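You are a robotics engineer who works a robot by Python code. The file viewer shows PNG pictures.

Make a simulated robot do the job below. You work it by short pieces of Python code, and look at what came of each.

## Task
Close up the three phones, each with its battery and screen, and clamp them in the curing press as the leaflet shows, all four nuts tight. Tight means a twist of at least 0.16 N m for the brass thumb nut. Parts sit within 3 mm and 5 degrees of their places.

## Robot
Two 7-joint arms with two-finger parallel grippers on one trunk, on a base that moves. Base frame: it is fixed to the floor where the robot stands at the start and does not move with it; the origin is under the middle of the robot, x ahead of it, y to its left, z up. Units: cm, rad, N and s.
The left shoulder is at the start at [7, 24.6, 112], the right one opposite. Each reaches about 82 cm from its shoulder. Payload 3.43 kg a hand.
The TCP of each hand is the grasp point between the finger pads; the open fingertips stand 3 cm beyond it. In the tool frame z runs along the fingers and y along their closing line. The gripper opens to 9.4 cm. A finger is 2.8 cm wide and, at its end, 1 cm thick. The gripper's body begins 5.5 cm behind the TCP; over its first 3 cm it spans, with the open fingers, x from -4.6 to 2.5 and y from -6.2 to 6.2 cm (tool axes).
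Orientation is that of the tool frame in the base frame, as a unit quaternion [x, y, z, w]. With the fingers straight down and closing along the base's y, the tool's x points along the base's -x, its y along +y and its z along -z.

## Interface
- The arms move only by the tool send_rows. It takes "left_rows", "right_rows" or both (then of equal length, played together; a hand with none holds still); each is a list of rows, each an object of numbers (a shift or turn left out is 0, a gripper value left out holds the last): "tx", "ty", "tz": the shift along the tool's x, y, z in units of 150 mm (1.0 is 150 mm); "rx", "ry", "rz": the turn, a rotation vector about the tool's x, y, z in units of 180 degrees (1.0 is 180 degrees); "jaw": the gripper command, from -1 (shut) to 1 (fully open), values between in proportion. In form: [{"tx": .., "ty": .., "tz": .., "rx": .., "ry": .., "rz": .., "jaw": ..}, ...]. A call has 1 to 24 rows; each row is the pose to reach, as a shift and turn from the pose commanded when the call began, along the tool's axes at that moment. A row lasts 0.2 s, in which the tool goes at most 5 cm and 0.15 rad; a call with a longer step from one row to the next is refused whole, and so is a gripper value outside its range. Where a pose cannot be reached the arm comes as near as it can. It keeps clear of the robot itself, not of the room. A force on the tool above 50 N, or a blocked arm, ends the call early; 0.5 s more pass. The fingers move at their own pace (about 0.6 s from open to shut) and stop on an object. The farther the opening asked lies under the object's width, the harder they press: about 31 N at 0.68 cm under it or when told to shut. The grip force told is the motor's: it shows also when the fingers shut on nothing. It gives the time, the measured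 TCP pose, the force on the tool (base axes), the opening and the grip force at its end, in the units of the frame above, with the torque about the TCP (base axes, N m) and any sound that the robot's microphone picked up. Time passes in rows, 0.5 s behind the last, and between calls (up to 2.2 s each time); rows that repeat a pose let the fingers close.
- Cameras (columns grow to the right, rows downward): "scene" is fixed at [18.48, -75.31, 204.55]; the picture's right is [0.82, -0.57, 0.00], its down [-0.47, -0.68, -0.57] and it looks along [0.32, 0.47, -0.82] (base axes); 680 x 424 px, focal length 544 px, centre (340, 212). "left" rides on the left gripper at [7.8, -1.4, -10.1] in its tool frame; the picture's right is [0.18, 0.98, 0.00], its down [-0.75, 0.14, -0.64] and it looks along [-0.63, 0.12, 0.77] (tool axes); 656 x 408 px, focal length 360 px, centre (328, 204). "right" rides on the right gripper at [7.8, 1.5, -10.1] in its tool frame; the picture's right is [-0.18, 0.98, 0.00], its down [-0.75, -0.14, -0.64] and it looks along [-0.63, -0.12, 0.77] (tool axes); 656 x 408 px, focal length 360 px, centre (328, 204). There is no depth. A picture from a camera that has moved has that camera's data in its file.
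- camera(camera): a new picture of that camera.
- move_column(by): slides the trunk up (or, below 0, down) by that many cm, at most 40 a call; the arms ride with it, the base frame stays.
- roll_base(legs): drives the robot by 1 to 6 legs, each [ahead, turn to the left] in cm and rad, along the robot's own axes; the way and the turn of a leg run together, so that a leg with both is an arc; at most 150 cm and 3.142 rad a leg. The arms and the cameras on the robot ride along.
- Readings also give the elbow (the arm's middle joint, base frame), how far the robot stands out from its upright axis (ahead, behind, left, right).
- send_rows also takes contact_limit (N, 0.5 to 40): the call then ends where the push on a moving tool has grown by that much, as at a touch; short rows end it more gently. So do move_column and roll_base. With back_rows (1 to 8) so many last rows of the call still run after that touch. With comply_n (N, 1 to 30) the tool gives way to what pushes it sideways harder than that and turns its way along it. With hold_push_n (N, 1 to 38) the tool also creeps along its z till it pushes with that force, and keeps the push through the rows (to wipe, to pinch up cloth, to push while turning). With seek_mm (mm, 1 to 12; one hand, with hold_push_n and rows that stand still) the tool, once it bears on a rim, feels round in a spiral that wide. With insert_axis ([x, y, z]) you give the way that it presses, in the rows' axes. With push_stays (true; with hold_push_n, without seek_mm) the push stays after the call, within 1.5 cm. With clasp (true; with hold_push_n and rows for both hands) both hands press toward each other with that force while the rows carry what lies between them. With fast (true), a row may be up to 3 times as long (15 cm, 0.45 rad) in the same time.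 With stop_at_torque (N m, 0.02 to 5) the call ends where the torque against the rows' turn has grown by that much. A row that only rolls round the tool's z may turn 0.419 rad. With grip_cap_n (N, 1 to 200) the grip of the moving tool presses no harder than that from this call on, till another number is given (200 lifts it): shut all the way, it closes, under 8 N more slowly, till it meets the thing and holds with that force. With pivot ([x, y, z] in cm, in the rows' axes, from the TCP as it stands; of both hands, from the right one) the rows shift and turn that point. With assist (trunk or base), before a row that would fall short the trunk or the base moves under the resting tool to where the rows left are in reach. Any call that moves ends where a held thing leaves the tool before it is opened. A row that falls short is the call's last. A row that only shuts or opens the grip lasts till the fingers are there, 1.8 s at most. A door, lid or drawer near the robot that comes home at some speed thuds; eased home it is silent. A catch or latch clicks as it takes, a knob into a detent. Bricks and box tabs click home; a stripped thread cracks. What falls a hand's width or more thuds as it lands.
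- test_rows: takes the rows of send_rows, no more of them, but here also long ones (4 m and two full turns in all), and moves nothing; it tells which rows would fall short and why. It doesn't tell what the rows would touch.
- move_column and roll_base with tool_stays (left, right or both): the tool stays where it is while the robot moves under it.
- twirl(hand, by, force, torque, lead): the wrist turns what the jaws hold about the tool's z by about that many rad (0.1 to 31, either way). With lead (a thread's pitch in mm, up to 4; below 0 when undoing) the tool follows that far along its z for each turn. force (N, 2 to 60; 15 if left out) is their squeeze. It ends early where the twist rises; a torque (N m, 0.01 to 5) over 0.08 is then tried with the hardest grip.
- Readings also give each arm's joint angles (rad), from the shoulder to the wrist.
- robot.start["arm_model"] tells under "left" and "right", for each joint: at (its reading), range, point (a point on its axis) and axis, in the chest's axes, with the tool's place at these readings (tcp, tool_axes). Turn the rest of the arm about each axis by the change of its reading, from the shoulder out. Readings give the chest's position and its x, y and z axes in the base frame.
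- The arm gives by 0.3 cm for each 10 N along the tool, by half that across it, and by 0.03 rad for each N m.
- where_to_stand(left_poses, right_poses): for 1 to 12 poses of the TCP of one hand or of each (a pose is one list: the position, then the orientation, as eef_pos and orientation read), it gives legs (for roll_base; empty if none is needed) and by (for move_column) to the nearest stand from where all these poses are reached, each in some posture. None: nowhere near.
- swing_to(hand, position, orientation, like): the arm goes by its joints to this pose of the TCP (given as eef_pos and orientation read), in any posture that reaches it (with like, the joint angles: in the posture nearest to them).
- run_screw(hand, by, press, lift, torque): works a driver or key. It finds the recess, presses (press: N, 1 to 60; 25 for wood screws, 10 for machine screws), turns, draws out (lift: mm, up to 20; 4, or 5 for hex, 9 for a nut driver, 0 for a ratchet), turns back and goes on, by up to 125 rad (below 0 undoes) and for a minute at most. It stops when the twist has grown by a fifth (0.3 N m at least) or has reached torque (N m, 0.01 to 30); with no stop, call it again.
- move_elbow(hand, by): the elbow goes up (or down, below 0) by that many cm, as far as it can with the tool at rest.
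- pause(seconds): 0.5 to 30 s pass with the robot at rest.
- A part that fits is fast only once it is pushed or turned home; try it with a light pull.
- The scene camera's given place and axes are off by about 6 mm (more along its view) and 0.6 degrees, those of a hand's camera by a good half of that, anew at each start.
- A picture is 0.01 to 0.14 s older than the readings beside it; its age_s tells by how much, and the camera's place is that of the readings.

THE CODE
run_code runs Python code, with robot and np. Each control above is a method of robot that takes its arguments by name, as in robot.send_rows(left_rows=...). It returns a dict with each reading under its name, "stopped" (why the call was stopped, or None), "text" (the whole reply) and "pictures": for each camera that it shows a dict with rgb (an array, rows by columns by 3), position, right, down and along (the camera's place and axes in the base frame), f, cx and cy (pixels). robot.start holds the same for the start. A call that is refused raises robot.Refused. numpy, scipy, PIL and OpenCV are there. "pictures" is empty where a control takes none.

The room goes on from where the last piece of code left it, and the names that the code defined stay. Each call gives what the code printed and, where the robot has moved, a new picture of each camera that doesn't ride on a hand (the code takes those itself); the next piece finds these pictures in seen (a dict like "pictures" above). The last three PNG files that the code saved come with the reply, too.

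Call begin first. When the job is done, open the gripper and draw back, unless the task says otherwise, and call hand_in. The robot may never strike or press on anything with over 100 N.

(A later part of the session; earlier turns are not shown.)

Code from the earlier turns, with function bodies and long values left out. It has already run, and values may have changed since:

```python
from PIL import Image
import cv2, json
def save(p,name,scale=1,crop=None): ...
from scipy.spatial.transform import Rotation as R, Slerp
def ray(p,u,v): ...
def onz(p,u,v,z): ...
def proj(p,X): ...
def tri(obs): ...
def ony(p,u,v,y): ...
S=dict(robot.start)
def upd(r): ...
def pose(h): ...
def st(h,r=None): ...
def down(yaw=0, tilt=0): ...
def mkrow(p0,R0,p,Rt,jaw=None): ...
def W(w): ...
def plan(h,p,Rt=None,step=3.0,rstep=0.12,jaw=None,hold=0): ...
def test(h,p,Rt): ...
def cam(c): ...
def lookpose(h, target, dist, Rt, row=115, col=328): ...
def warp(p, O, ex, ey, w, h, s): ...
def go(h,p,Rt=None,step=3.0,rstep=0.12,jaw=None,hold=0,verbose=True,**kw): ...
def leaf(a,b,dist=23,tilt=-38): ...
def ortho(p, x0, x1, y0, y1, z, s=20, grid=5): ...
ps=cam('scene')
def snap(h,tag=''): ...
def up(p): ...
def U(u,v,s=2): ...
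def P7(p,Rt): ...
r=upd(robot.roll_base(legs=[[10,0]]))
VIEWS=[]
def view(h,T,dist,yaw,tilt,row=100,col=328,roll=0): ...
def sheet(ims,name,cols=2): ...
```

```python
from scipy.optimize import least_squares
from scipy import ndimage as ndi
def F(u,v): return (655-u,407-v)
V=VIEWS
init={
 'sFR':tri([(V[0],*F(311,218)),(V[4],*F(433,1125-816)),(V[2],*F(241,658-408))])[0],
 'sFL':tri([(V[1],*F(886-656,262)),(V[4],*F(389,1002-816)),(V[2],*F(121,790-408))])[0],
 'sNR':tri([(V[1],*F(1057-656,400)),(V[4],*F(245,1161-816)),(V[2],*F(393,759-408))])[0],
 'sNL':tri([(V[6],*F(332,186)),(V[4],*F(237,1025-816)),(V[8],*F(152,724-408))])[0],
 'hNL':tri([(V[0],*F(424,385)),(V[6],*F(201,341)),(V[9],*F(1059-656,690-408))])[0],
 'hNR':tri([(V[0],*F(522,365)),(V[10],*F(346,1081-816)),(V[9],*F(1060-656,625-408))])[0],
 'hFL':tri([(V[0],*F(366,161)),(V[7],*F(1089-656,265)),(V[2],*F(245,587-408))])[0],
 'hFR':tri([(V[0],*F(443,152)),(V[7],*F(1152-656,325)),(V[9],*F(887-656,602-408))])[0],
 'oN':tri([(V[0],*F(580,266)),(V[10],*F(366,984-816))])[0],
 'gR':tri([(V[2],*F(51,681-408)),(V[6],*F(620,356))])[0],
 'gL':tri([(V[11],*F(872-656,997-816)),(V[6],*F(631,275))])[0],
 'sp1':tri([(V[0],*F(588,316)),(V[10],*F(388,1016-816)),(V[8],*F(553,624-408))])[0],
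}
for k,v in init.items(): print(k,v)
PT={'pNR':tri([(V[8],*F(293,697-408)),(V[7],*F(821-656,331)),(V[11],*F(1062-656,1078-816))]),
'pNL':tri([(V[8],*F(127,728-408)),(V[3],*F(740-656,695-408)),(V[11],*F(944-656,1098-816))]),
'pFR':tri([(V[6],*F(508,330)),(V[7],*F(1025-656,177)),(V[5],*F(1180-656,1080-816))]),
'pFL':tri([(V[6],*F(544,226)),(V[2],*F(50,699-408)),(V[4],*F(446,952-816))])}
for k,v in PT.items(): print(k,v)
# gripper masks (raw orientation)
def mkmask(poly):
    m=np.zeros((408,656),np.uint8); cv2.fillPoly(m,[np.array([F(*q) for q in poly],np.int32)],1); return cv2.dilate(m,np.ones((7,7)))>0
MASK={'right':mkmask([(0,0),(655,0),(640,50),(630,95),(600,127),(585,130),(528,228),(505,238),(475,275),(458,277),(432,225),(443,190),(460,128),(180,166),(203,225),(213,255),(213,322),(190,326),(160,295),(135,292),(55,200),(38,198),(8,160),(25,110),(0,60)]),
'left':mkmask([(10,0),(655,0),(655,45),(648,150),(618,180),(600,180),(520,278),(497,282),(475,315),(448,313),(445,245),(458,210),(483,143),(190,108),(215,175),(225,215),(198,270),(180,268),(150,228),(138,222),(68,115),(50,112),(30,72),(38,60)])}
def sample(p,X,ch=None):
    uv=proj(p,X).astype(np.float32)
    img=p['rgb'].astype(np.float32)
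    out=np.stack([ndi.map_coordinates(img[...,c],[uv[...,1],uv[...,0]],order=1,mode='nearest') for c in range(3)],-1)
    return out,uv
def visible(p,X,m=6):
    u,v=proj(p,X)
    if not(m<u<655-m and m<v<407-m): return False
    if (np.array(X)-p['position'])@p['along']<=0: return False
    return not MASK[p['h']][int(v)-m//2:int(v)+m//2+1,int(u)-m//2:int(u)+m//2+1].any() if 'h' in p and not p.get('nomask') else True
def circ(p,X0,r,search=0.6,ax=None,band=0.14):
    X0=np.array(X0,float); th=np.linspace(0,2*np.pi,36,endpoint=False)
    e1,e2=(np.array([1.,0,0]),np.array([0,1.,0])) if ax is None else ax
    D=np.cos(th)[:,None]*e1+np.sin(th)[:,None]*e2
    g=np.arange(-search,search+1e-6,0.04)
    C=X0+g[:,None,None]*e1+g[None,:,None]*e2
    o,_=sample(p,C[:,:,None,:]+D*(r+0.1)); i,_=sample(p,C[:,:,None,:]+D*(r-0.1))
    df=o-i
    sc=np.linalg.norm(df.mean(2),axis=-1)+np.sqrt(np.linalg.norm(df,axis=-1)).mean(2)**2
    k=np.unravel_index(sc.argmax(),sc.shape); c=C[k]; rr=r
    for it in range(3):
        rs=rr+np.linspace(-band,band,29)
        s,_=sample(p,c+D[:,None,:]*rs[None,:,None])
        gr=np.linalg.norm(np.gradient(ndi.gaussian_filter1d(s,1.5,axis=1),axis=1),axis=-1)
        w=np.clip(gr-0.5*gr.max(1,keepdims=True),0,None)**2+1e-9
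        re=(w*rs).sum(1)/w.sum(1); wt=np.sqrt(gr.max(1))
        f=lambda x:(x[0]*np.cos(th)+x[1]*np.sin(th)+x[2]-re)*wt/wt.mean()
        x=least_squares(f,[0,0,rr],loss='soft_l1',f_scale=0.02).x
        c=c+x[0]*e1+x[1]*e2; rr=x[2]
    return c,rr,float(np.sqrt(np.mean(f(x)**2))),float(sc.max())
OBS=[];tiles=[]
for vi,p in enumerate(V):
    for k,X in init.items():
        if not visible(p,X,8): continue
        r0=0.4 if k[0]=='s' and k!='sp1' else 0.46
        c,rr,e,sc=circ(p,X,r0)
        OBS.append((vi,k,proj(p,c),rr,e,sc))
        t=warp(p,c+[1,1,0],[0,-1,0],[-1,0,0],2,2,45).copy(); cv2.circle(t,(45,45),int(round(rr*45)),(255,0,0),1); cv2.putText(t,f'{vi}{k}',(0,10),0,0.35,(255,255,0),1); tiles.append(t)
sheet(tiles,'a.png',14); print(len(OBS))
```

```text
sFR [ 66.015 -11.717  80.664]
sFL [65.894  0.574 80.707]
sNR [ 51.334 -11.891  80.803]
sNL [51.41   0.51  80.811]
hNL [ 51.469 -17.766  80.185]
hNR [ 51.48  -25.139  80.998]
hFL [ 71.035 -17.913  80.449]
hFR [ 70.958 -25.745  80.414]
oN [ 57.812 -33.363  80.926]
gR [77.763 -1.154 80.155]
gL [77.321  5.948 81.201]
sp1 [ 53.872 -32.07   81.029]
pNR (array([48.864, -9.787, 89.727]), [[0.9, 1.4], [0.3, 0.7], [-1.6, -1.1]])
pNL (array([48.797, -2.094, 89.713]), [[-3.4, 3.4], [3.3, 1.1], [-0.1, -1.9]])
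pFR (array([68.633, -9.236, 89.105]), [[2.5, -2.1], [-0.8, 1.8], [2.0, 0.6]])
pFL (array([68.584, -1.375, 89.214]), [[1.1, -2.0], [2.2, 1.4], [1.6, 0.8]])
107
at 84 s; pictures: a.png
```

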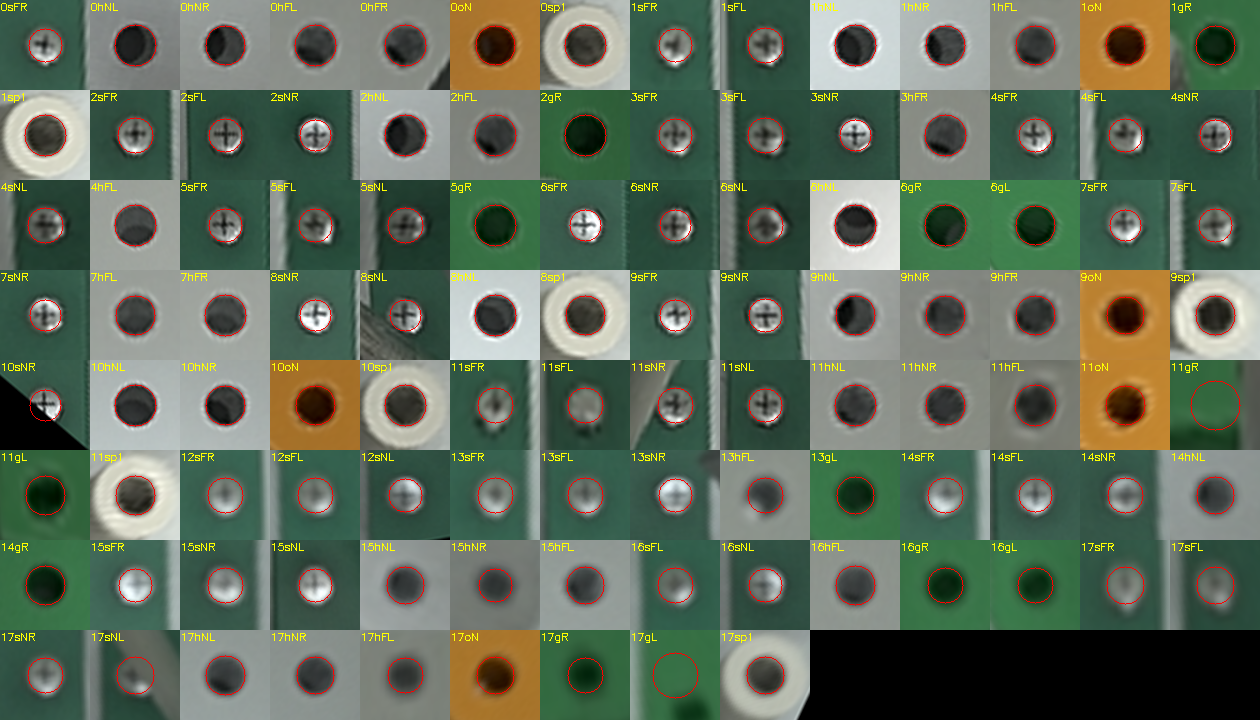

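```python
def corr(p,c):
    q=dict(p); M=np.array([p['right'],p['down'],p['along']],float).T
    u,_,vt=np.linalg.svd(M); M=u@vt
    q['position']=np.array(p['position'])+M@c[3:6]
    M2=M@R.from_rotvec(c[:3]).as_matrix()
    q['right'],q['down'],q['along']=M2.T
    if len(c)>6: q['f']=p['f']*(1+c[6])
    return q
bad={(11,'gR'),(17,'gL'),(10,'sNR'),(17,'sNL'),(8,'sNL')}
OB=[o for o in OBS if (o[0],o[1]) not in bad]
names=list(init)
def ba(OB,V,names,init,nc=6,k1=False):
    def res(x,full=False):
        cs={'right':x[:nc],'left':x[nc:2*nc]}; X=x[2*nc+2:].reshape(-1,3); kk={'right':x[2*nc],'left':x[2*nc+1]}
        Q={vi:corr(V[vi],cs[V[vi]['h']]) for vi in set(o[0] for o in OB)}
        out=[]
        for o in OB:
            uv=proj(Q[o[0]],X[names.index(o[1])]); d=(uv-[328,204])/360
            uv=uv+360*d*(d@d)*kk[V[o[0]]['h']]
            out.append((uv-o[2])*(0.6 if o[1][0]=='s' and o[1][1]!='p' else 1))
        out=np.array(out)
        if full: return out
        return np.concatenate([out.ravel(),x[2*nc:2*nc+2]*(0.1 if k1 else 1e4)])
    x0=np.concatenate([np.zeros(2*nc+2)]+[init[n] for n in names])
    s=least_squares(res,x0,loss='soft_l1',f_scale=0.3,x_scale='jac')
    return s.x,res(s.x,True)
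for nc,k1 in((6,False),(7,False),(7,True)):
    x,rs=ba(OB,V,names,init,nc,k1)
    print(nc,k1,'rms',np.sqrt((rs**2).mean()),'\nR',np.round(x[:nc],4),'\nL',np.round(x[nc:2*nc],4),x[2*nc:2*nc+2])
    if nc==6:
        x6=x
        for n,X in zip(names,x[14:].reshape(-1,3)): print(n,X)
        for vi in range(18): print(vi,[(o[1],np.round(r_,1).tolist()) for o,r_ in zip(OB,rs) if o[0]==vi])
```

```text
6 False rms 0.714065026066152 
R [ 0.001 -0.008  0.007  0.363  0.14   0.533] 
L [-0.001 -0.007  0.01   0.036  0.066  0.508] [-0. -0.]
sFR [ 65.614 -11.641  81.516]
sFL [65.592  0.21  81.576]
sNR [ 51.559 -11.647  81.543]
sNL [51.575  0.188 81.621]
hNL [ 51.743 -17.404  81.039]
hNR [ 51.649 -24.998  81.07 ]
hFL [ 70.622 -17.592  81.117]
hFR [ 70.471 -25.227  81.139]
oN [ 57.666 -32.881  81.153]
gR [77.067 -1.696 80.875]
gL [77.015  5.914 81.029]
sp1 [ 53.816 -31.497  81.51 ]
0 [('sFR', [-0.2, -1.1]), ('hNL', [-0.1, -1.5]), ('hNR', [0.7, -1.7]), ('hFL', [0.1, -1.8]), ('hFR', [0.1, -2.4]), ('oN', [1.0, -3.1]), ('sp1', [0.7, -3.0])]
1 [('sFR', [0.2, 0.2]), ('sFL', [0.2, 0.4]), ('hNL', [0.0, 0.7]), ('hNR', [0.2, 0.8]), ('hFL', [0.6, 0.8]), ('oN', [0.2, 0.3]), ('gR', [0.4, 0.1]), ('sp1', [-0.1, 0.3])]
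2 [('sFR', [-0.0, -0.3]), ('sFL', [-0.1, -0.1]), ('sNR', [-0.0, -0.0]), ('hNL', [0.0, -0.4]), ('hFL', [0.3, -0.5]), ('gR', [-0.2, -0.7])]
3 [('sFR', [-0.4, -0.0]), ('sFL', [-0.0, 0.4]), ('sNR', [-0.1, -0.2]), ('hFR', [-1.7, -0.3])]
4 [('sFR', [0.4, -0.2]), ('sFL', [0.4, -0.1]), ('sNR', [0.7, -0.2]), ('sNL', [0.5, 0.2]), ('hFL', [-0.3, -0.1])]
5 [('sFR', [-1.8, 0.3]), ('sFL', [-1.1, 0.3]), ('sNL', [-1.2, 0.3]), ('gR', [-2.1, 0.2])]
6 [('sFR', [-0.0, 0.3]), ('sNR', [0.1, 0.5]), ('sNL', [0.1, 0.4]), ('hNL', [0.2, 0.6]), ('gR', [0.1, -0.1]), ('gL', [-0.4, 0.6])]
7 [('sFR', [-0.1, 0.2]), ('sFL', [-0.1, -0.1]), ('sNR', [-0.4, 0.3]), ('hFL', [0.1, 0.6]), ('hFR', [0.3, 0.4])]
8 [('sNR', [0.7, 0.7]), ('hNL', [1.2, 0.8]), ('sp1', [1.6, 0.4])]
9 [('sFR', [0.9, 0.1]), ('sNR', [0.5, 0.1]), ('hNL', [0.8, 0.1]), ('hNR', [0.8, 0.1]), ('hFR', [0.9, 0.3]), ('oN', [0.1, -0.0]), ('sp1', [0.1, 0.0])]
10 [('hNL', [-1.9, 0.2]), ('hNR', [-1.5, 0.1]), ('oN', [-0.7, 0.0]), ('sp1', [-1.1, -0.1])]
11 [('sFR', [-0.3, -0.5]), ('sFL', [-0.1, -0.4]), ('sNR', [-0.4, -0.6]), ('sNL', [-0.2, -0.1]), ('hNL', [-1.1, -1.1]), ('hNR', [-1.3, -0.7]), ('hFL', [-0.2, -0.1]), ('oN', [-1.3, -0.1]), ('gL', [-0.2, -0.4]), ('sp1', [-1.7, -0.3])]
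12 [('sFR', [-0.1, -0.5]), ('sFL', [-0.2, -0.2]), ('sNL', [-0.2, 0.1])]
13 [('sFR', [-0.2, -0.5]), ('sFL', [-0.1, -0.4]), ('sNR', [-0.3, -0.8]), ('hFL', [-0.2, -0.4]), ('gL', [0.0, 0.0])]
14 [('sFR', [0.4, 0.1]), ('sFL', [0.4, 0.1]), ('sNR', [0.6, -0.0]), ('hNL', [0.7, -0.1]), ('gR', [0.0, 0.1])]
15 [('sFR', [-0.0, -0.0]), ('sNR', [0.0, -0.1]), ('sNL', [0.1, -0.2]), ('hNL', [-0.1, -0.1]), ('hNR', [-0.3, 0.2]), ('hFL', [0.1, 0.2])]
16 [('sFL', [0.0, -1.0]), ('sNL', [-0.1, -1.3]), ('hFL', [-0.1, -2.1]), ('gR', [0.1, -1.9]), ('gL', [-0.1, -0.8])]
17 [('sFR', [0.0, 0.4]), ('sFL', [0.1, 0.6]), ('sNR', [0.1, 0.3]), ('hNL', [0.1, 0.1]), ('hNR', [0.1, 0.4]), ('hFL', [0.0, 1.4]), ('oN', [-0.1, 1.0]), ('gR', [0.1, 0.8]), ('sp1', [-0.2, 0.7])]
7 False rms 0.7111861361561823 
R [ 0.001 -0.008  0.007  0.364  0.137  0.633 -0.004] 
L [-0.001 -0.007  0.01   0.037  0.067  0.539 -0.001] [-0. -0.]
7 True rms 0.7031137139561912 
R [-0.001 -0.008  0.007  0.352  0.092  0.799 -0.007] 
L [-0.002 -0.006  0.01   0.004  0.034  0.721 -0.005] [-0.005 -0.006]
at 84 s; pictures: none, as the robot has not moved
```

```python
go('left',[48,22,106],down(0),verbose=False)
view('right',[58,-14,80],32,0,5)
def pnp(p,pts,search=0.4):
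    ob=[]
    for k,X in pts.items():
        if not visible(p,X,8): continue
        r0=0.37 if k[0]=='s' and k!='sp1' else 0.44
        c,rr,e,sc=circ(p,X,r0,search); ob.append((k,proj(p,c)))
    return ob
P3={n:X for n,X in zip(names,x6[14:].reshape(-1,3))}
CAL={'right':x6[:6],'left':x6[6:12]}
rec=[]
for d in [(0,0,0),(0.1,0,0),(-0.1,0,0),(0,0.1,0),(0,-0.1,0),(0,0,-0.1),(0,0,0),(0.1,0,0)]:
    rows=[dict(tx=d[0],ty=d[1],tz=d[2])]*2+[dict(tx=0)]*4
    upd(robot.send_rows(right_rows=rows))
    p=cam('right'); p['h']='right'; q=corr(p,CAL['right'])
    ob=pnp(q,P3)
    rec.append((p,ob))
    print(S['right_eef_pos'],S['right_orientation'],p['position'],np.round(p['along'],4),'img',np.round(np.mean([o[1] for o in ob],0),2),'pred',np.round(np.mean([proj(q,P3[o[0]]) for o in ob],0),2),len(ob))
```

```text
[54.64, -13.05, 99.37] [-0.002, 0.999, 0.001, -0.042] [ 47.72 -11.65 110.14] [ 0.564 -0.115 -0.818] img [238.62 120.62] pred [237.86 120.54] 8
[54.49, -13.15, 99.41] [-0.002, 0.999, 0.001, -0.042] [ 47.55 -11.81 110.31] [ 0.564 -0.115 -0.818] img [240.54 121.93] pred [240.85 121.57] 8
[54.66, -13.0, 99.52] [-0.002, 0.999, 0.001, -0.042] [ 47.77 -11.67 110.3 ] [ 0.564 -0.115 -0.818] img [240.04 120.15] pred [238.58 119.47] 8
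[54.68, -13.22, 99.58] [-0.002, 0.999, 0.001, -0.042] [ 47.89 -11.89 110.34] [ 0.562 -0.115 -0.819] img [225.65 134.74] pred [226.25 133.96] 7
[54.62, -12.98, 99.52] [-0.001, 0.999, 0.001, -0.043] [ 47.82 -11.81 110.31] [ 0.562 -0.116 -0.819] img [240.38 119.73] pred [240.46 119.13] 8
[54.61, -13.23, 99.63] [-0.002, 0.999, 0.001, -0.042] [ 47.85 -11.76 110.47] [ 0.562 -0.117 -0.819] img [225.82 135.48] pred [225.77 134.22] 7
[54.61, -13.24, 99.62] [-0.002, 0.999, 0.001, -0.043] [ 47.85 -11.76 110.47] [ 0.562 -0.117 -0.819] img [225.84 135.59] pred [225.77 134.3 ] 7
[54.66, -13.14, 99.51] [-0.002, 0.999, 0.001, -0.043] [ 47.78 -11.87 110.17] [ 0.562 -0.116 -0.819] img [240.3  119.27] pred [240.93 120.  ] 8
at 99 s; pictures: scene
```

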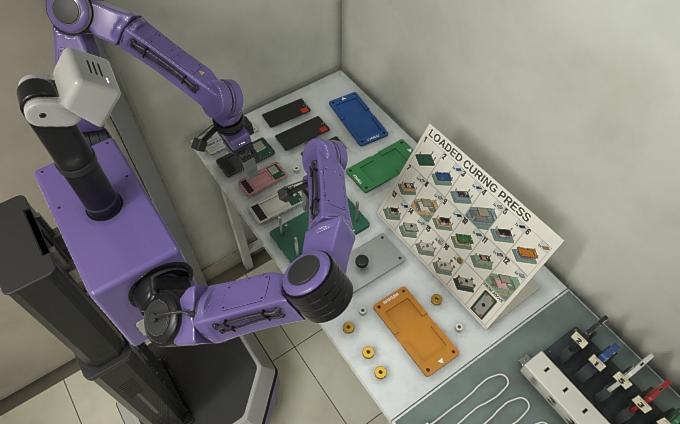

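```python
for p,ob in rec[:3]: VIEWS.append(p)
n0=len(VIEWS)
view('right',[49,-6,87],17,0,5,row=70)
view('right',[68.5,-6,87],17,0,0,row=70)
view('right',[58,-12,81],45,0,0)
view('right',[60,-14,81],42,70,0)
view('right',[52,-20,81],21,30,0,row=70)
view('right',[66,-14,81],23,30,0,row=70)
sheet([up(v) for v in VIEWS[n0:]],'a.png')
save(up(VIEWS[n0]),'b.png',4,(170,230,500,408))
go('right',[47.5,-28,92],down(0),jaw=-1,verbose=False)
go('right',[47.5,-28,85],down(0),hold=2)
r=go('right',[47.5,-28,81.5],down(0),step=0.2,contact_limit=3); print(r['text'][:100])
r=upd(robot.pause(seconds=1)); st('right'); print(r['right_mean force'])
go('right',[47.5,-28,88],down(0))
```

```text
Traceback (most recent call last):
  File "code17", line 8, in <module>
    view('right',[52,-20,81],21,30,0,row=70)
    ~~~~^^^^^^^^^^^^^^^^^^^^^^^^^^^^^^^^^^^^
  File "code12", line 7, in view
    assert p[2]>92, p
           ^^^^^^^
AssertionError: [ 52.874 -19.689  90.694]
at 110 s; hardest force stop 57 N; pictures: scene
```

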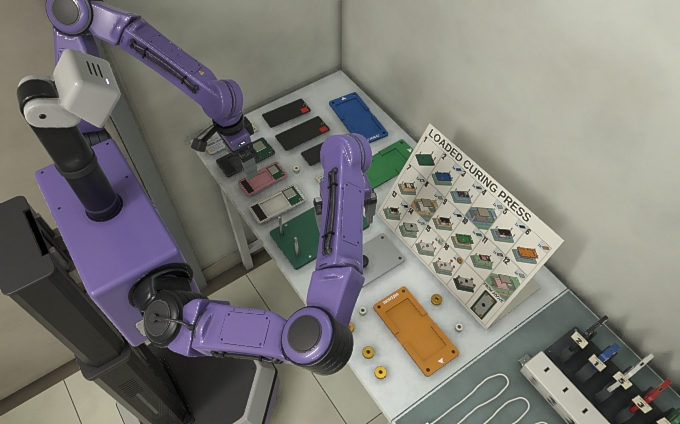

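```python
for v in VIEWS[n0:]: print(v['tcp'][0],v['tcp'][1].as_quat())
for T,tl_ in (([49,-6,87],5),([68.5,-6,87],0)): print(lookpose('right',T,17,down(0,tl_),row=70))
st('right'); st('left')
sheet([up(v) for v in VIEWS[n0:]],'a.png')
```

```text
[51.78 -6.2  92.81] [-0.001  0.999  0.001 -0.043]
[66.77 -6.73 92.7 ] [-0.045  0.998 -0.001 -0.039]
[ 47.66  -9.8  111.95] [ 0.006  1.    -0.005  0.006]
[ 55.48 -21.91 109.27] [-0.571  0.821  0.003 -0.002]
[51.732 -6.421 92.707]
[70.724 -6.421 92.923]
right pos [55.48, -21.91, 109.27] q [-0.571, 0.821, 0.003, -0.002] F [0.0, -0.1, 0.2] M [-0.03, 0.03, -0.03] w 9.38 gf 0.1 stop None
left pos [46.91, 10.82, 102.88] q [0.002, 1.0, 0.0, 0.029] F [0.8, -0.5, -0.4] M [-0.01, 0.03, 0.0] w 9.42 gf 0.0 stop None
at 110 s; pictures: a.png
```

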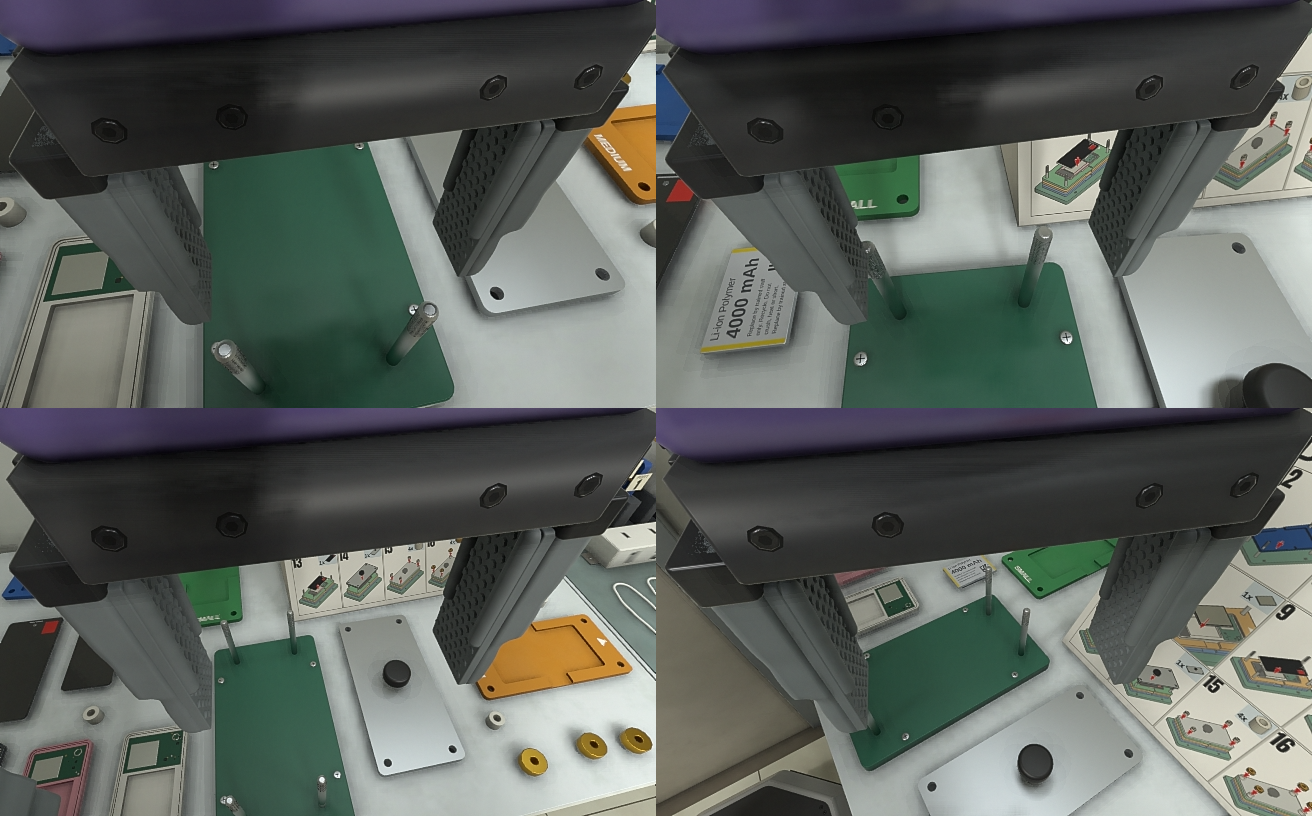

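```python
class Stop(Exception): pass
def go(h,p,Rt=None,step=3.0,rstep=0.12,jaw=None,hold=0,verbose=True,expect=False,**kw):
    if Rt is None: Rt=pose(h)[1]
    for it in range(8):
        rows=plan(h,p,Rt,step,rstep,jaw,hold)
        r=upd(robot.send_rows(**{h+'_rows':rows[:24]},**kw))
        if r['stopped'] or len(rows)<=24: break
    if verbose: st(h)
    e=np.linalg.norm(pose(h)[0]-np.array(p))
    if r['stopped'] and not expect:
        print(r['text']); raise Stop(r['stopped'])
    if e>0.7 and not r['stopped']:
        print(r['text']); raise Stop('short %.2f'%e)
    return r
r=upd(robot.pause(seconds=0.5)); print(r['text'])
test('left',[48,22,106],down(0))
save(cam('scene'),'s.png',2)
```

```text
time_s: 110.2
left_eef_pos: [46.91, 10.82, 102.88]
left_orientation: [0.002, 1.0, 0.0, 0.029]
left_wrist_force: [-0.2, 0.3, 0.2]
left_mean force: [0.21, -0.08, 0.0]
left_moment: [-0.02, 0.05, 0.0]
left_gripper_width: 9.42
left_gripper_force: 0.0
left_joint angles: [2.77, 0.489, 0.737, 2.215, -0.419, -1.227, 1.398]
left_elbow: [28.88, 36.25, 135.77]
right_eef_pos: [55.45, -21.86, 109.32]
right_orientation: [-0.571, 0.821, 0.003, -0.002]
right_wrist_force: [0.0, 0.4, 0.4]
right_mean force: [0.05, 0.15, 0.18]
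right_moment: [-0.01, 0.0, -0.01]
right_gripper_width: 9.38
right_gripper_force: 0.1
right_joint angles: [2.196, 0.927, 1.312, 1.866, -0.421, -2.11, 0.428]
right_elbow: [33.13, -46.19, 122.84]
the left forearm leant on something, up to 8 N
trunk travel left (down, up): [-69.9, 14.1]
robot x, y, heading: [9.81, 0.02, 0.0]
stands out: [51.9, 27.2, 43.6, 53.6]
chest position: [9.84, -0.32, 111.82]
chest axes: [[1.0, -0.0007, -0.0003], [0.0007, 1.0, 0.0026], [0.0003, -0.0026, 1.0]]
stops so far: 3, the hardest at 57 N
every row is in reach
at 110 s; pictures: scene, s.png
```

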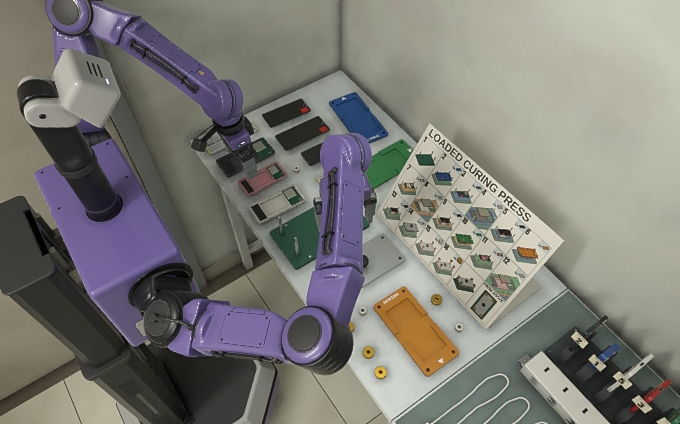

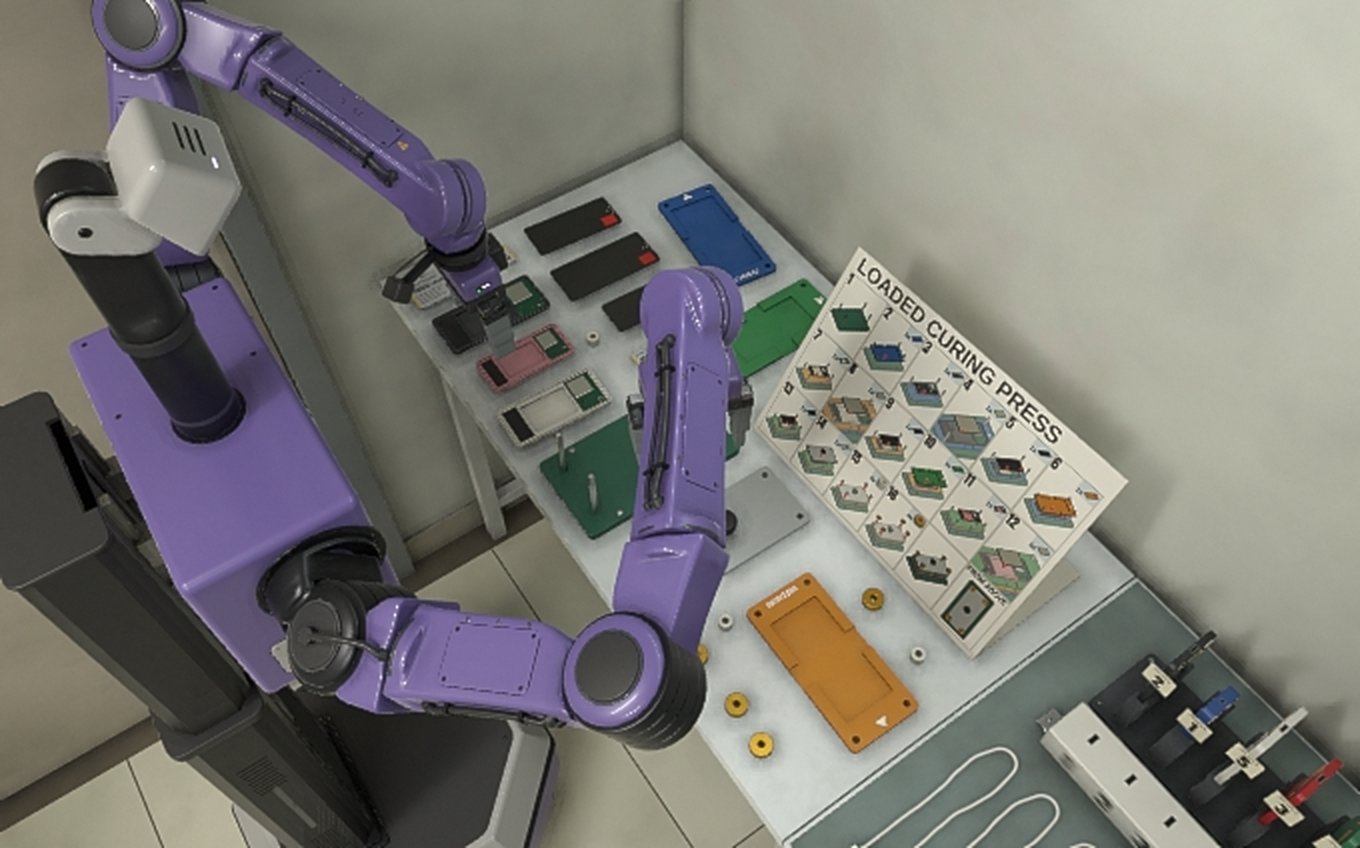

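```python
def extra(r):
    keys=('time_s','left_','right_','trunk travel','chest ','robot x','stands out')
    return [l for l in r['text'].split('\n') if not l.startswith(keys) and 'joints allow' not in l]
r=upd(robot.move_elbow(hand='left',by=3)); print(extra(r),r['left_elbow'],r['stands out'],r['stopped'])
r=go('left',[54,8,103],down(0),step=1.5,hold=2); print(extra(r),r['left_elbow'],r['stands out'],r['left_joint angles'],r['chest axes'])
```

```text
['the left forearm leant on something, up to 9 N', 'stops so far: 3, the hardest at 57 N'] [25.96, 32.43, 138.48] [51.9, 27.2, 40.0, 53.2] None
left pos [53.92, 7.77, 102.97] q [0.002, 1.0, 0.002, 0.0] F [-1.0, -0.4, -0.3] M [0.01, -0.03, -0.01] w 9.42 gf 0.0 stop None
['stops so far: 3, the hardest at 57 N'] [32.7, 29.38, 136.01] [51.8, 27.2, 36.3, 53.3] [2.648, 0.232, 0.681, 1.871, -0.202, -1.258, 1.19] [[1.0, -0.0007, 0.0001], [0.0007, 1.0, 0.0], [-0.0001, 0.0, 1.0]]
at 113 s; pictures: scene
```

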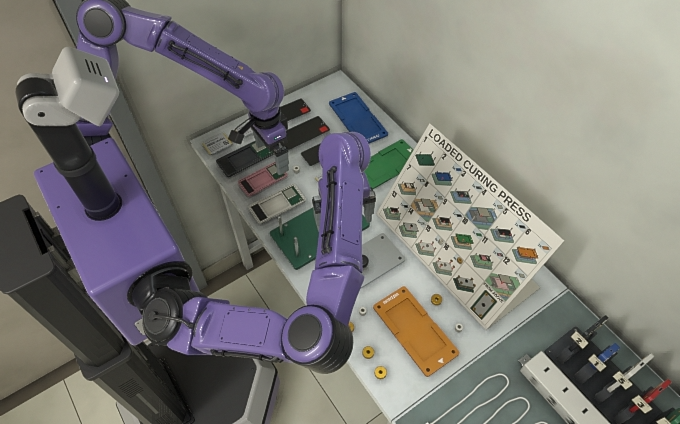

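```python
ELB=31.0
def guard():
    for i in range(3):
        if S['left_elbow'][1]>ELB:
            y0=S['left_elbow'][1]
            r=upd(robot.move_elbow(hand='left',by=2)); print('elbow guard',y0,'->',r['left_elbow'])
            if S['left_elbow'][1]>y0-0.3: break
    if S['left_elbow'][1]>ELB+2: raise Stop('elbow')
def go(h,p,Rt=None,step=3.0,rstep=0.12,jaw=None,hold=0,verbose=True,expect=False,**kw):
    if Rt is None: Rt=pose(h)[1]
    for it in range(30):
        mx=24
        rows=plan(h,p,Rt,step,rstep,jaw,0)
        if h=='left' and step>=1 and len(rows)>1:
            mx=int(np.clip((35-S['left_elbow'][1])/ (step*0.9),1,24))
        last=len(rows)+hold<=24 and len(rows)<=mx
        rows=rows+[rows[-1]]*hold if last else rows[:mx]
        r=upd(robot.send_rows(**{h+'_rows':rows},**kw))
        ex=[l for l in extra(r) if not l.startswith('stops so far')]
        if ex: print(ex)
        if r['stopped'] or any('leant' in l or 'out of reach' in l for l in ex): break
        if h=='left' and step>=1: guard()
        if last: break
    if verbose: st(h)
    e=np.linalg.norm(pose(h)[0]-np.array(p))
    if r['stopped'] and not expect:
        print(r['text']); raise Stop(r['stopped'])
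    if e>0.7 and not r['stopped']:
        print(r['text']); raise Stop('short %.2f'%e)
    return r
go('right',[47.3,-21.5,100],down(0),jaw=-1,verbose=False)
go('right',[47.3,-21.5,85.5],down(0),hold=2)
r=go('right',[47.3,-21.5,81.8],down(0),step=0.2,contact_limit=3,expect=True); print(r['stopped'])
r=upd(robot.pause(seconds=1)); st('right'); print(r['right_mean force'])
a=snap('right','touch'); save(up(a),'a.png',2)
go('right',[47.3,-21.5,90],down(0))
```

```text
right pos [47.45, -21.38, 85.33] q [0.0, 1.0, 0.002, 0.001] F [-0.2, -0.2, -0.1] M [-0.01, 0.0, 0.01] w 0.02 gf 23.9 stop None
["stopped in row 14 (right hand): the force on the tool changed by as much as was asked; the commanded pose now lies on the row's line, as far along as the tool got"]
right pos [47.45, -21.55, 83.12] q [0.0, 1.0, -0.002, 0.0] F [0.7, -0.7, 0.5] M [0.01, -0.03, 0.01] w 0.02 gf 24.1 stop stopped in row 14 (right hand): the force on the tool changed by as much as was asked; the commanded pose now lies on the row's line, as far along as the tool got
stopped in row 14 (right hand): the force on the tool changed by as much as was asked; the commanded pose now lies on the row's line, as far along as the tool got
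right pos [47.4, -21.52, 83.12] q [0.0, 1.0, -0.002, 0.0] F [-0.4, 0.0, 0.9] M [0.02, -0.01, -0.01] w 0.02 gf 24.0 stop None
[0.23, -0.08, 0.45]
right pos [47.05, -21.46, 89.93] q [-0.001, 1.0, -0.001, 0.0] F [0.1, 0.3, 0.5] M [-0.03, -0.01, 0.02] w 0.02 gf 24.5 stop None
at 124 s; pictures: scene, a.png
```

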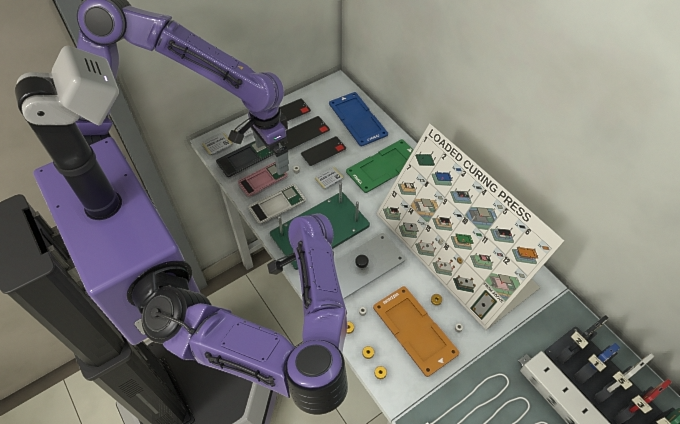

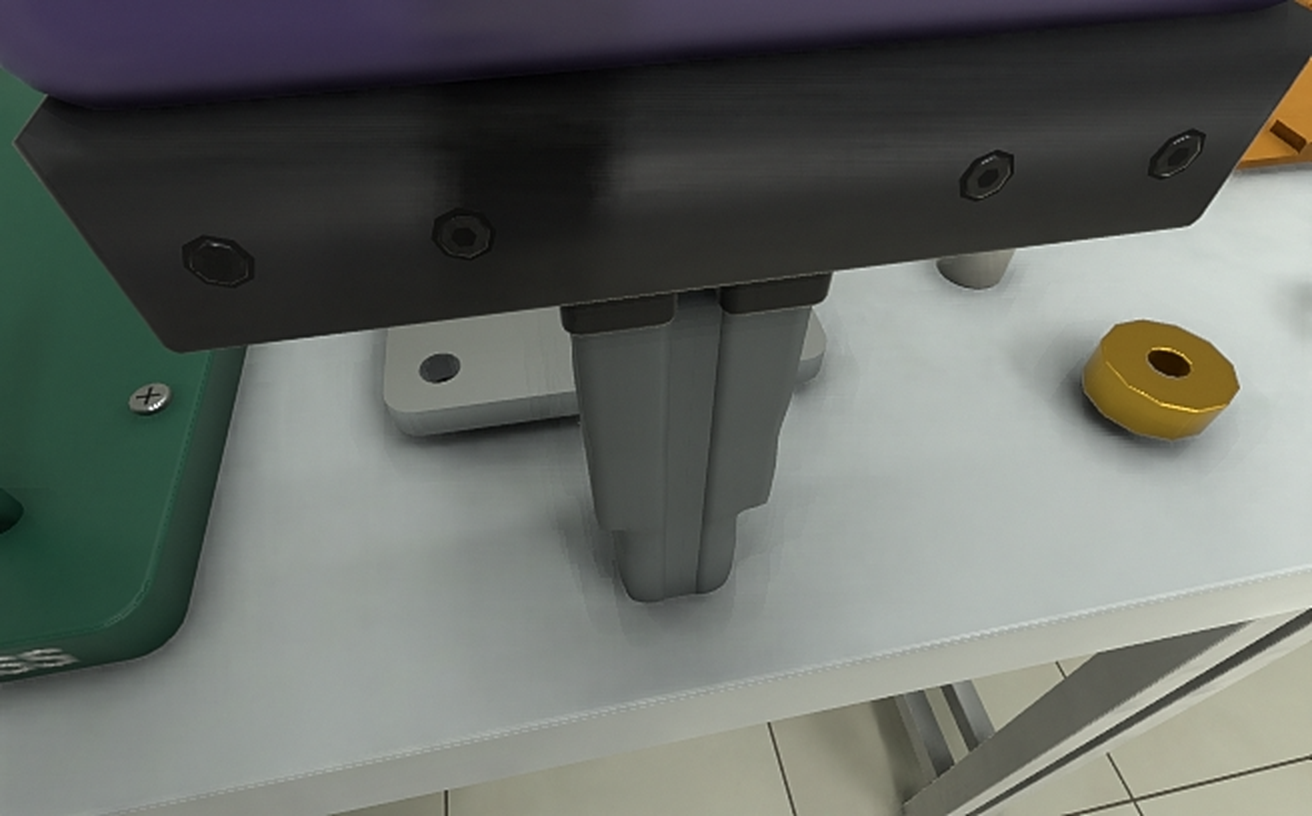

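```python
go('right',[47.3,-24,100],down(0),jaw=1,verbose=False)
V=VIEWS
OB2=list(OB)
for vi in range(18,len(V)-1):
    q=corr(V[vi],CAL['right'])
    for k,uv in pnp(q,P3,0.45): OB2.append((vi,k,uv))
def ba2(OB,V,init,sp=0.06,sr=0.0015,wt=None):
    names=list(init); vs=sorted(set(o[0] for o in OB)); nv=len(vs); nn=len(names)
    byv={vi:[o for o in OB if o[0]==vi] for vi in vs}
    idx={vi:[names.index(o[1]) for o in byv[vi]] for vi in vs}
    UV={vi:np.array([o[2] for o in byv[vi]]) for vi in vs}
    SG={vi:np.array([0.35 if (o[1][0] in 'sp' and o[1][1]!='p') else 0.2 for o in byv[vi]])[:,None] for vi in vs}
    def res(x,full=False):
        cs={'right':x[:6],'left':x[6:12]}; X=x[12:12+3*nn].reshape(-1,3); D=x[12+3*nn:].reshape(-1,6)
        out=[];fu={}
        for j,vi in enumerate(vs):
            q=corr(V[vi],cs[V[vi]['h']]+D[j]); e=proj(q,X[idx[vi]])-UV[vi]; fu[vi]=e
            e=e/SG[vi]; e=np.sign(e)*np.sqrt(2*(np.sqrt(1+e*e)-1))
            out.append(e.ravel())
        if full: return fu
        return np.concatenate(out+[(D[:,:3]/sr).ravel(),(D[:,3:]/sp).ravel()])
    x0=np.concatenate([CAL['right'],CAL['left']]+[init[n] for n in names]+[np.zeros(6*nv)])
    s=least_squares(res,x0,x_scale='jac',max_nfev=30)
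    cov=np.linalg.inv(s.jac.T@s.jac); x=s.x
    return dict(cal={'right':x[:6],'left':x[6:12]},sd=np.sqrt(np.diag(cov))[:12],X=dict(zip(names,x[12:12+3*nn].reshape(-1,3))),D=dict(zip(vs,x[12+3*nn:].reshape(-1,6))),res=res(x,True),byv=byv)
B=ba2(OB2,V,P3)
print(B['cal'],B['sd']); 
for k,X in B['X'].items(): print(k,X)
for vi in B['D']: print(vi,np.round(B['D'][vi][:3]*1000,1),np.round(B['D'][vi][3:],2),'rms',np.round(np.sqrt((B['res'][vi]**2).mean()),2),len(B['res'][vi]))
save(up(VIEWS[n0]),'b.png',5,(190,285,460,408))
save(up(VIEWS[n0+1]),'c.png',5,(190,215,460,338))
```

```text
{'right': array([ 0.004, -0.004,  0.004,  0.269,  0.341,  0.464]), 'left': array([-0.004, -0.004,  0.007, -0.002,  0.019,  0.408])} [0.001 0.002 0.002 0.038 0.09  0.123 0.001 0.002 0.002 0.055 0.096 0.124]
sFR [ 65.605 -11.568  81.724]
sFL [65.54   0.255 81.724]
sNR [ 51.587 -11.645  81.72 ]
sNL [51.515  0.164 81.732]
hNL [ 51.811 -17.376  81.255]
hNR [ 51.76  -24.979  81.253]
hFL [ 70.634 -17.506  81.247]
hFR [ 70.572 -25.111  81.261]
oN [ 57.912 -32.974  81.163]
gR [76.957 -1.598 81.125]
gL [76.907  6.016 81.133]
sp1 [ 54.039 -31.572  81.55 ]
0 [2.2 0.9 0.8] [-0.02 -0.12  0.09] rms 0.05 7
1 [-0.7  0.6 -0.6] [ 0.03  0.03 -0.01] rms 0.06 8
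2 [ 0.7  0.4 -0.5] [ 0.02 -0.05  0.03] rms 0.08 6
3 [-0.2 -1.   0.4] [-0.    0.02 -0.11] rms 0.14 4
4 [0.5 0.3 0.3] [ 0.04  0.01 -0.07] rms 0.12 5
5 [-0.4 -1.2 -1.4] [-0.08  0.03 -0.01] rms 0.1 4
6 [-0.6 -0.5  0.9] [-0.01  0.03  0.01] rms 0.14 6
7 [-0.6 -0.1 -0.3] [-0.02  0.02  0.08] rms 0.13 5
8 [-0.8  1.  -0.2] [0.06 0.04 0.01] rms 0.03 3
9 [ 0.   1.6 -0.3] [ 0.06 -0.   -0.06] rms 0.09 7
10 [-0.8  0.  -0.5] [-0.01  0.03 -0.  ] rms 0.04 4
11 [ 0.1 -1.4 -0.5] [-0.   -0.03 -0.05] rms 0.09 10
12 [ 0.3 -0.1  0.2] [-0.   -0.02  0.01] rms 0.04 3
13 [ 0.9 -0.2  0.3] [-0.02 -0.02 -0.02] rms 0.07 5
14 [-0.5  0.2  0.2] [0.04 0.01 0.04] rms 0.09 5
15 [-0.3 -0.3  0.2] [-0.02  0.03  0.  ] rms 0.11 6
16 [1.4 0.7 0. ] [ 0.01 -0.09 -0.03] rms 0.1 5
17 [-1.7 -0.2 -0.8] [ 0.    0.09 -0.01] rms 0.04 9
18 [ 0.1 -0.4  0.2] [-0.03  0.01  0.05] rms 0.08 8
19 [ 0.2 -0.3  0. ] [-0.03  0.01  0.05] rms 0.08 8
20 [ 0.6  0.7 -0. ] [ 0.01 -0.02  0.13] rms 0.08 8
21 [ 0.2 -1.   1.1] [-0.06 -0.02 -0.01] rms 0.07 8
22 [ 0.9 -0.5  1.2] [-0.02 -0.03 -0.09] rms 1.96 5
23 [0.2 0.3 0.3] [ 0.05 -0.01 -0.01] rms 0.06 4
24 [-1.5  0.2 -0.4] [-0.    0.03 -0.05] rms 0.09 11
25 [-0.3  0.4 -0.6] [0.01 0.03 0.01] rms 0.13 8
at 125 s; pictures: scene, b.png, c.png
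```

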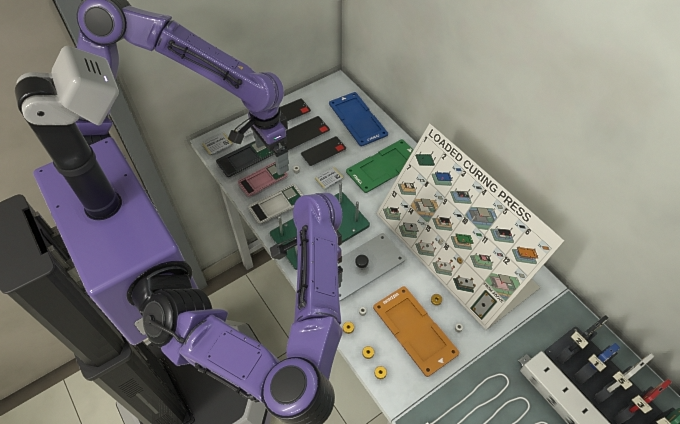

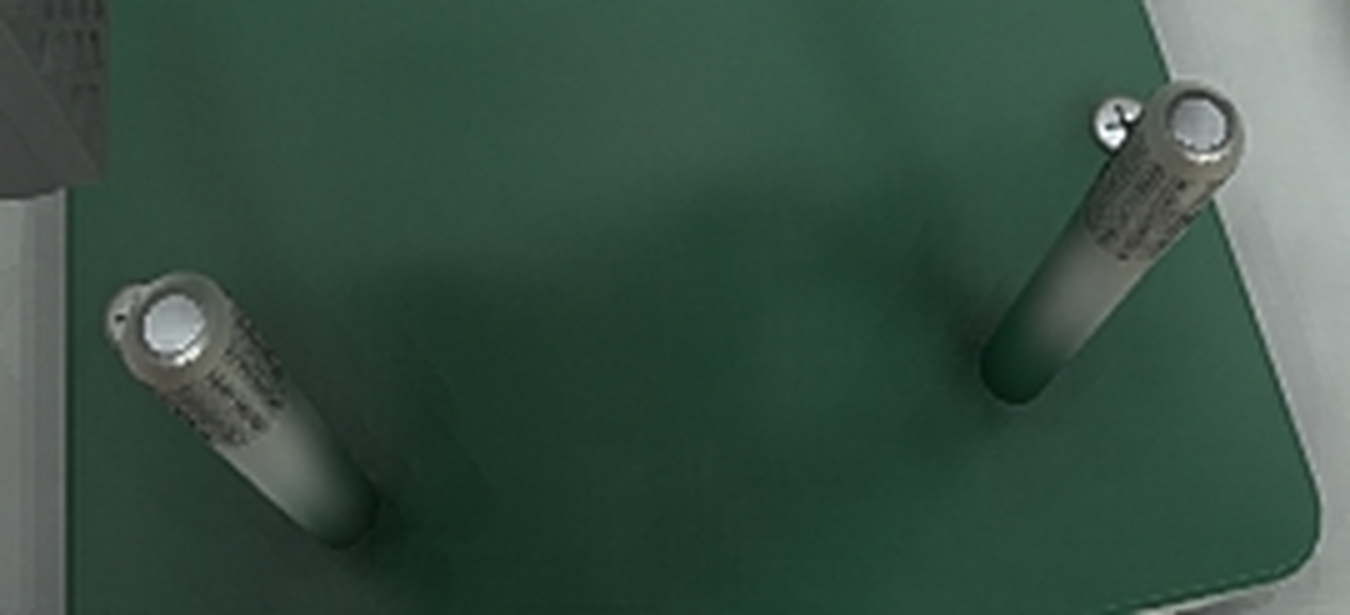

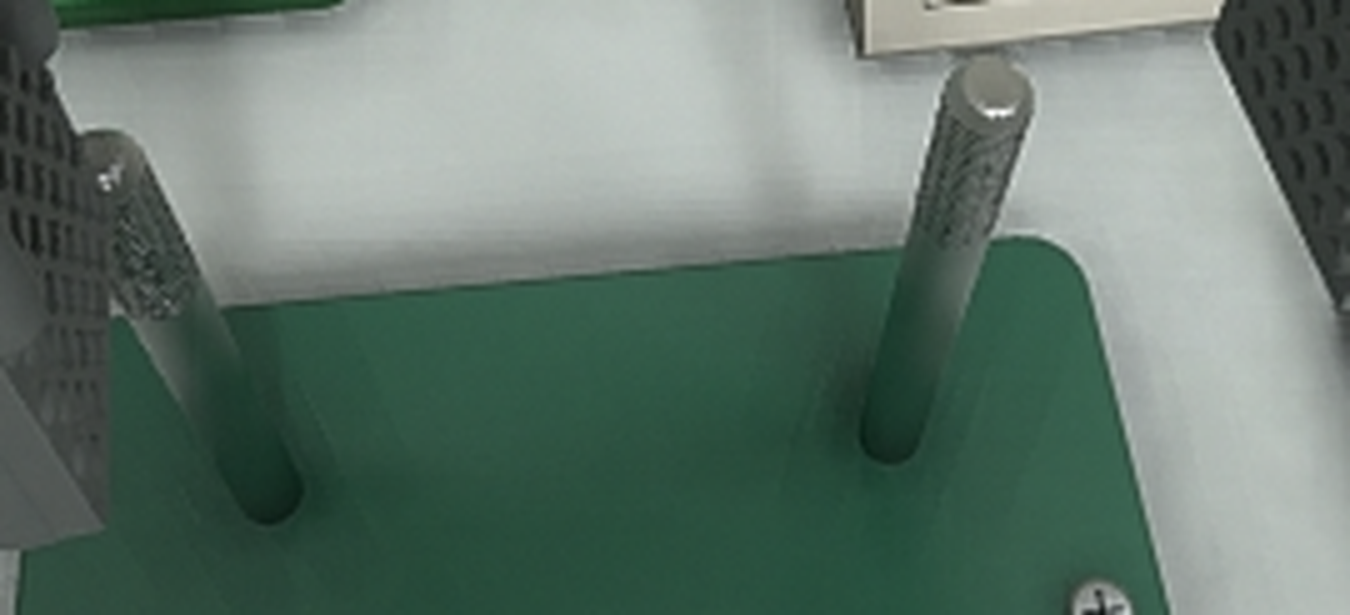

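```python
OB3=[o for o in OB2 if not (o[0]==22 and o[1] in('sNL','sNR'))]
tv=len(V)-1
q=corr(V[tv],B['cal']['right']); q['nomask']=1
for k in ('sNR','hNL'):
    c,rr,e,sc=circ(q,B['X'][k],0.37 if k[0]=='s' else 0.44,0.3); OB3.append((tv,k,proj(q,c))); print(k,c,rr,e)
CAL=B['cal']; B=ba2(OB3,V,B['X']); CAL=B['cal']; print(CAL,B['sd'])
def Q(vi): return corr(V[vi],CAL[V[vi]['h']]+B['D'][vi])
def Z5(u,v,x0,y0): return (655-(x0+(u+0.5)/5-0.5),407-(y0+(v+0.5)/5-0.5))
print('NL',tri([(Q(22),*Z5(174,323,190,285)),(Q(8),*F(127,728-408)),(Q(3),*F(740-656,695-408)),(Q(11),*F(944-656,1098-816))]))
print('NR',tri([(Q(22),*Z5(1198,123,190,285)),(Q(8),*F(293,697-408)),(Q(7),*F(821-656,331)),(Q(11),*F(1062-656,1078-816)),(Q(2),*F(447,790-408))]))
print('FR',tri([(Q(23),*Z5(993,84,190,215)),(Q(6),*F(508,330)),(Q(7),*F(1025-656,177)),(Q(5),*F(1180-656,1080-816))]))
print('FL',tri([(Q(6),*F(544,226)),(Q(2),*F(50,699-408)),(Q(4),*F(446,952-816))]))
X=B['X']; PC=np.mean([X[k] for k in('sFR','sFL','sNR','sNL')],0); ex=X['sFR']+X['sFL']-X['sNR']-X['sNL']; ey=X['sFL']+X['sNL']-X['sFR']-X['sNR']
PYAW=(np.arctan2(ex[1],ex[0])+np.arctan2(-ey[0],ey[1]))/2; print(PC,np.degrees(PYAW),np.linalg.norm(ex)/2,np.linalg.norm(ey)/2)
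PR=R.from_euler('z',PYAW)
def PP(x,y,z): return np.array([PC[0],PC[1],0])+PR.apply([x,y,z])
POST={'NL':(-9.4,3.8),'NR':(-9.4,-3.8),'FL':(9.4,3.8),'FR':(9.4,-3.8)}
for k,v in POST.items(): print(k,PP(*v,0))
for k,x in X.items(): print(k,x)
```

```text
sNR [ 51.602 -11.676  81.72 ] 0.36926229036693065 0.030116547001604974
hNL [ 51.791 -17.412  81.255] 0.4469114609923181 0.007037043664765971
{'right': array([ 0.003, -0.004,  0.004,  0.272,  0.331,  0.465]), 'left': array([-0.004, -0.004,  0.007, -0.003,  0.025,  0.408])} [0.001 0.001 0.002 0.037 0.089 0.117 0.001 0.002 0.002 0.054 0.096 0.119]
NL (array([49.186, -1.979, 89.893]), [[-2.3, -0.0], [-0.8, 1.1], [1.3, 1.1], [0.5, -0.9]])
NR (array([49.192, -9.547, 89.964]), [[0.4, -1.0], [1.7, -0.6], [-0.3, -0.2], [-0.4, 0.3], [0.0, 1.7]])
FR (array([67.992, -9.432, 90.032]), [[0.8, -1.1], [1.0, 0.3], [-0.8, 0.0], [-0.6, 0.6]])
FL (array([68.02 , -1.805, 89.893]), [[0.3, -0.4], [-0.8, -0.4], [-0.5, 0.8]])
[58.564 -5.698 81.731] 0.3171883449490921 14.017939707526184 11.819725315348833
NL [49.143 -1.95   0.   ]
NR [49.185 -9.55   0.   ]
FL [67.943 -1.846  0.   ]
FR [67.985 -9.446  0.   ]
sFR [ 65.605 -11.568  81.725]
sFL [65.541  0.254 81.73 ]
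sNR [ 51.585 -11.647  81.727]
sNL [51.525  0.171 81.742]
hNL [ 51.811 -17.379  81.249]
hNR [ 51.762 -24.981  81.248]
hFL [ 70.634 -17.507  81.249]
hFR [ 70.573 -25.112  81.263]
oN [ 57.916 -32.982  81.155]
gR [76.956 -1.599 81.131]
gL [76.904  6.011 81.144]
sp1 [ 54.041 -31.578  81.544]
at 125 s; pictures: none, as the robot has not moved
```

```python
P3=B['X']
go('right',[47.3,-30,102],down(0),verbose=False)
r=upd(robot.roll_base(legs=[[0,-0.45],[18,0],[0,0.45]])); print(r['text'])
```

```text
time_s: 130.3
left_eef_pos: [69.91, -0.15, 102.94]
left_orientation: [0.003, 1.0, 0.002, 0.0]
left_wrist_force: [0.0, -0.4, -1.1]
left_moment: [0.03, 0.01, 0.0]
left_gripper_width: 9.42
left_gripper_force: 0.0
left_joint angles: [2.641, 0.243, 0.688, 1.876, -0.218, -1.258, 1.203]
left_elbow: [48.72, 21.99, 136.01]
right_eef_pos: [63.11, -37.93, 101.87]
right_orientation: [0.002, 1.0, 0.0, 0.0]
right_wrist_force: [0.0, -0.8, 0.4]
right_moment: [0.02, 0.0, 0.01]
right_gripper_width: 9.38
right_gripper_force: 0.0
right_joint angles: [2.456, 1.4, 0.946, 2.272, -0.609, -2.063, 1.538]
right_elbow: [38.67, -60.73, 116.83]
trunk travel left (down, up): [-70.1, 13.9]
robot x, y, heading: [26.08, -7.53, -0.0]
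stands out: [49.6, 27.2, 36.5, 59.9]
chest position: [25.98, -7.83, 112.05]
chest axes: [[1.0, -0.0028, -0.0001], [0.0028, 1.0, 0.0009], [0.0001, -0.0009, 1.0]]
stops so far: 3, the hardest at 57 N
at 130 s; pictures: scene
```

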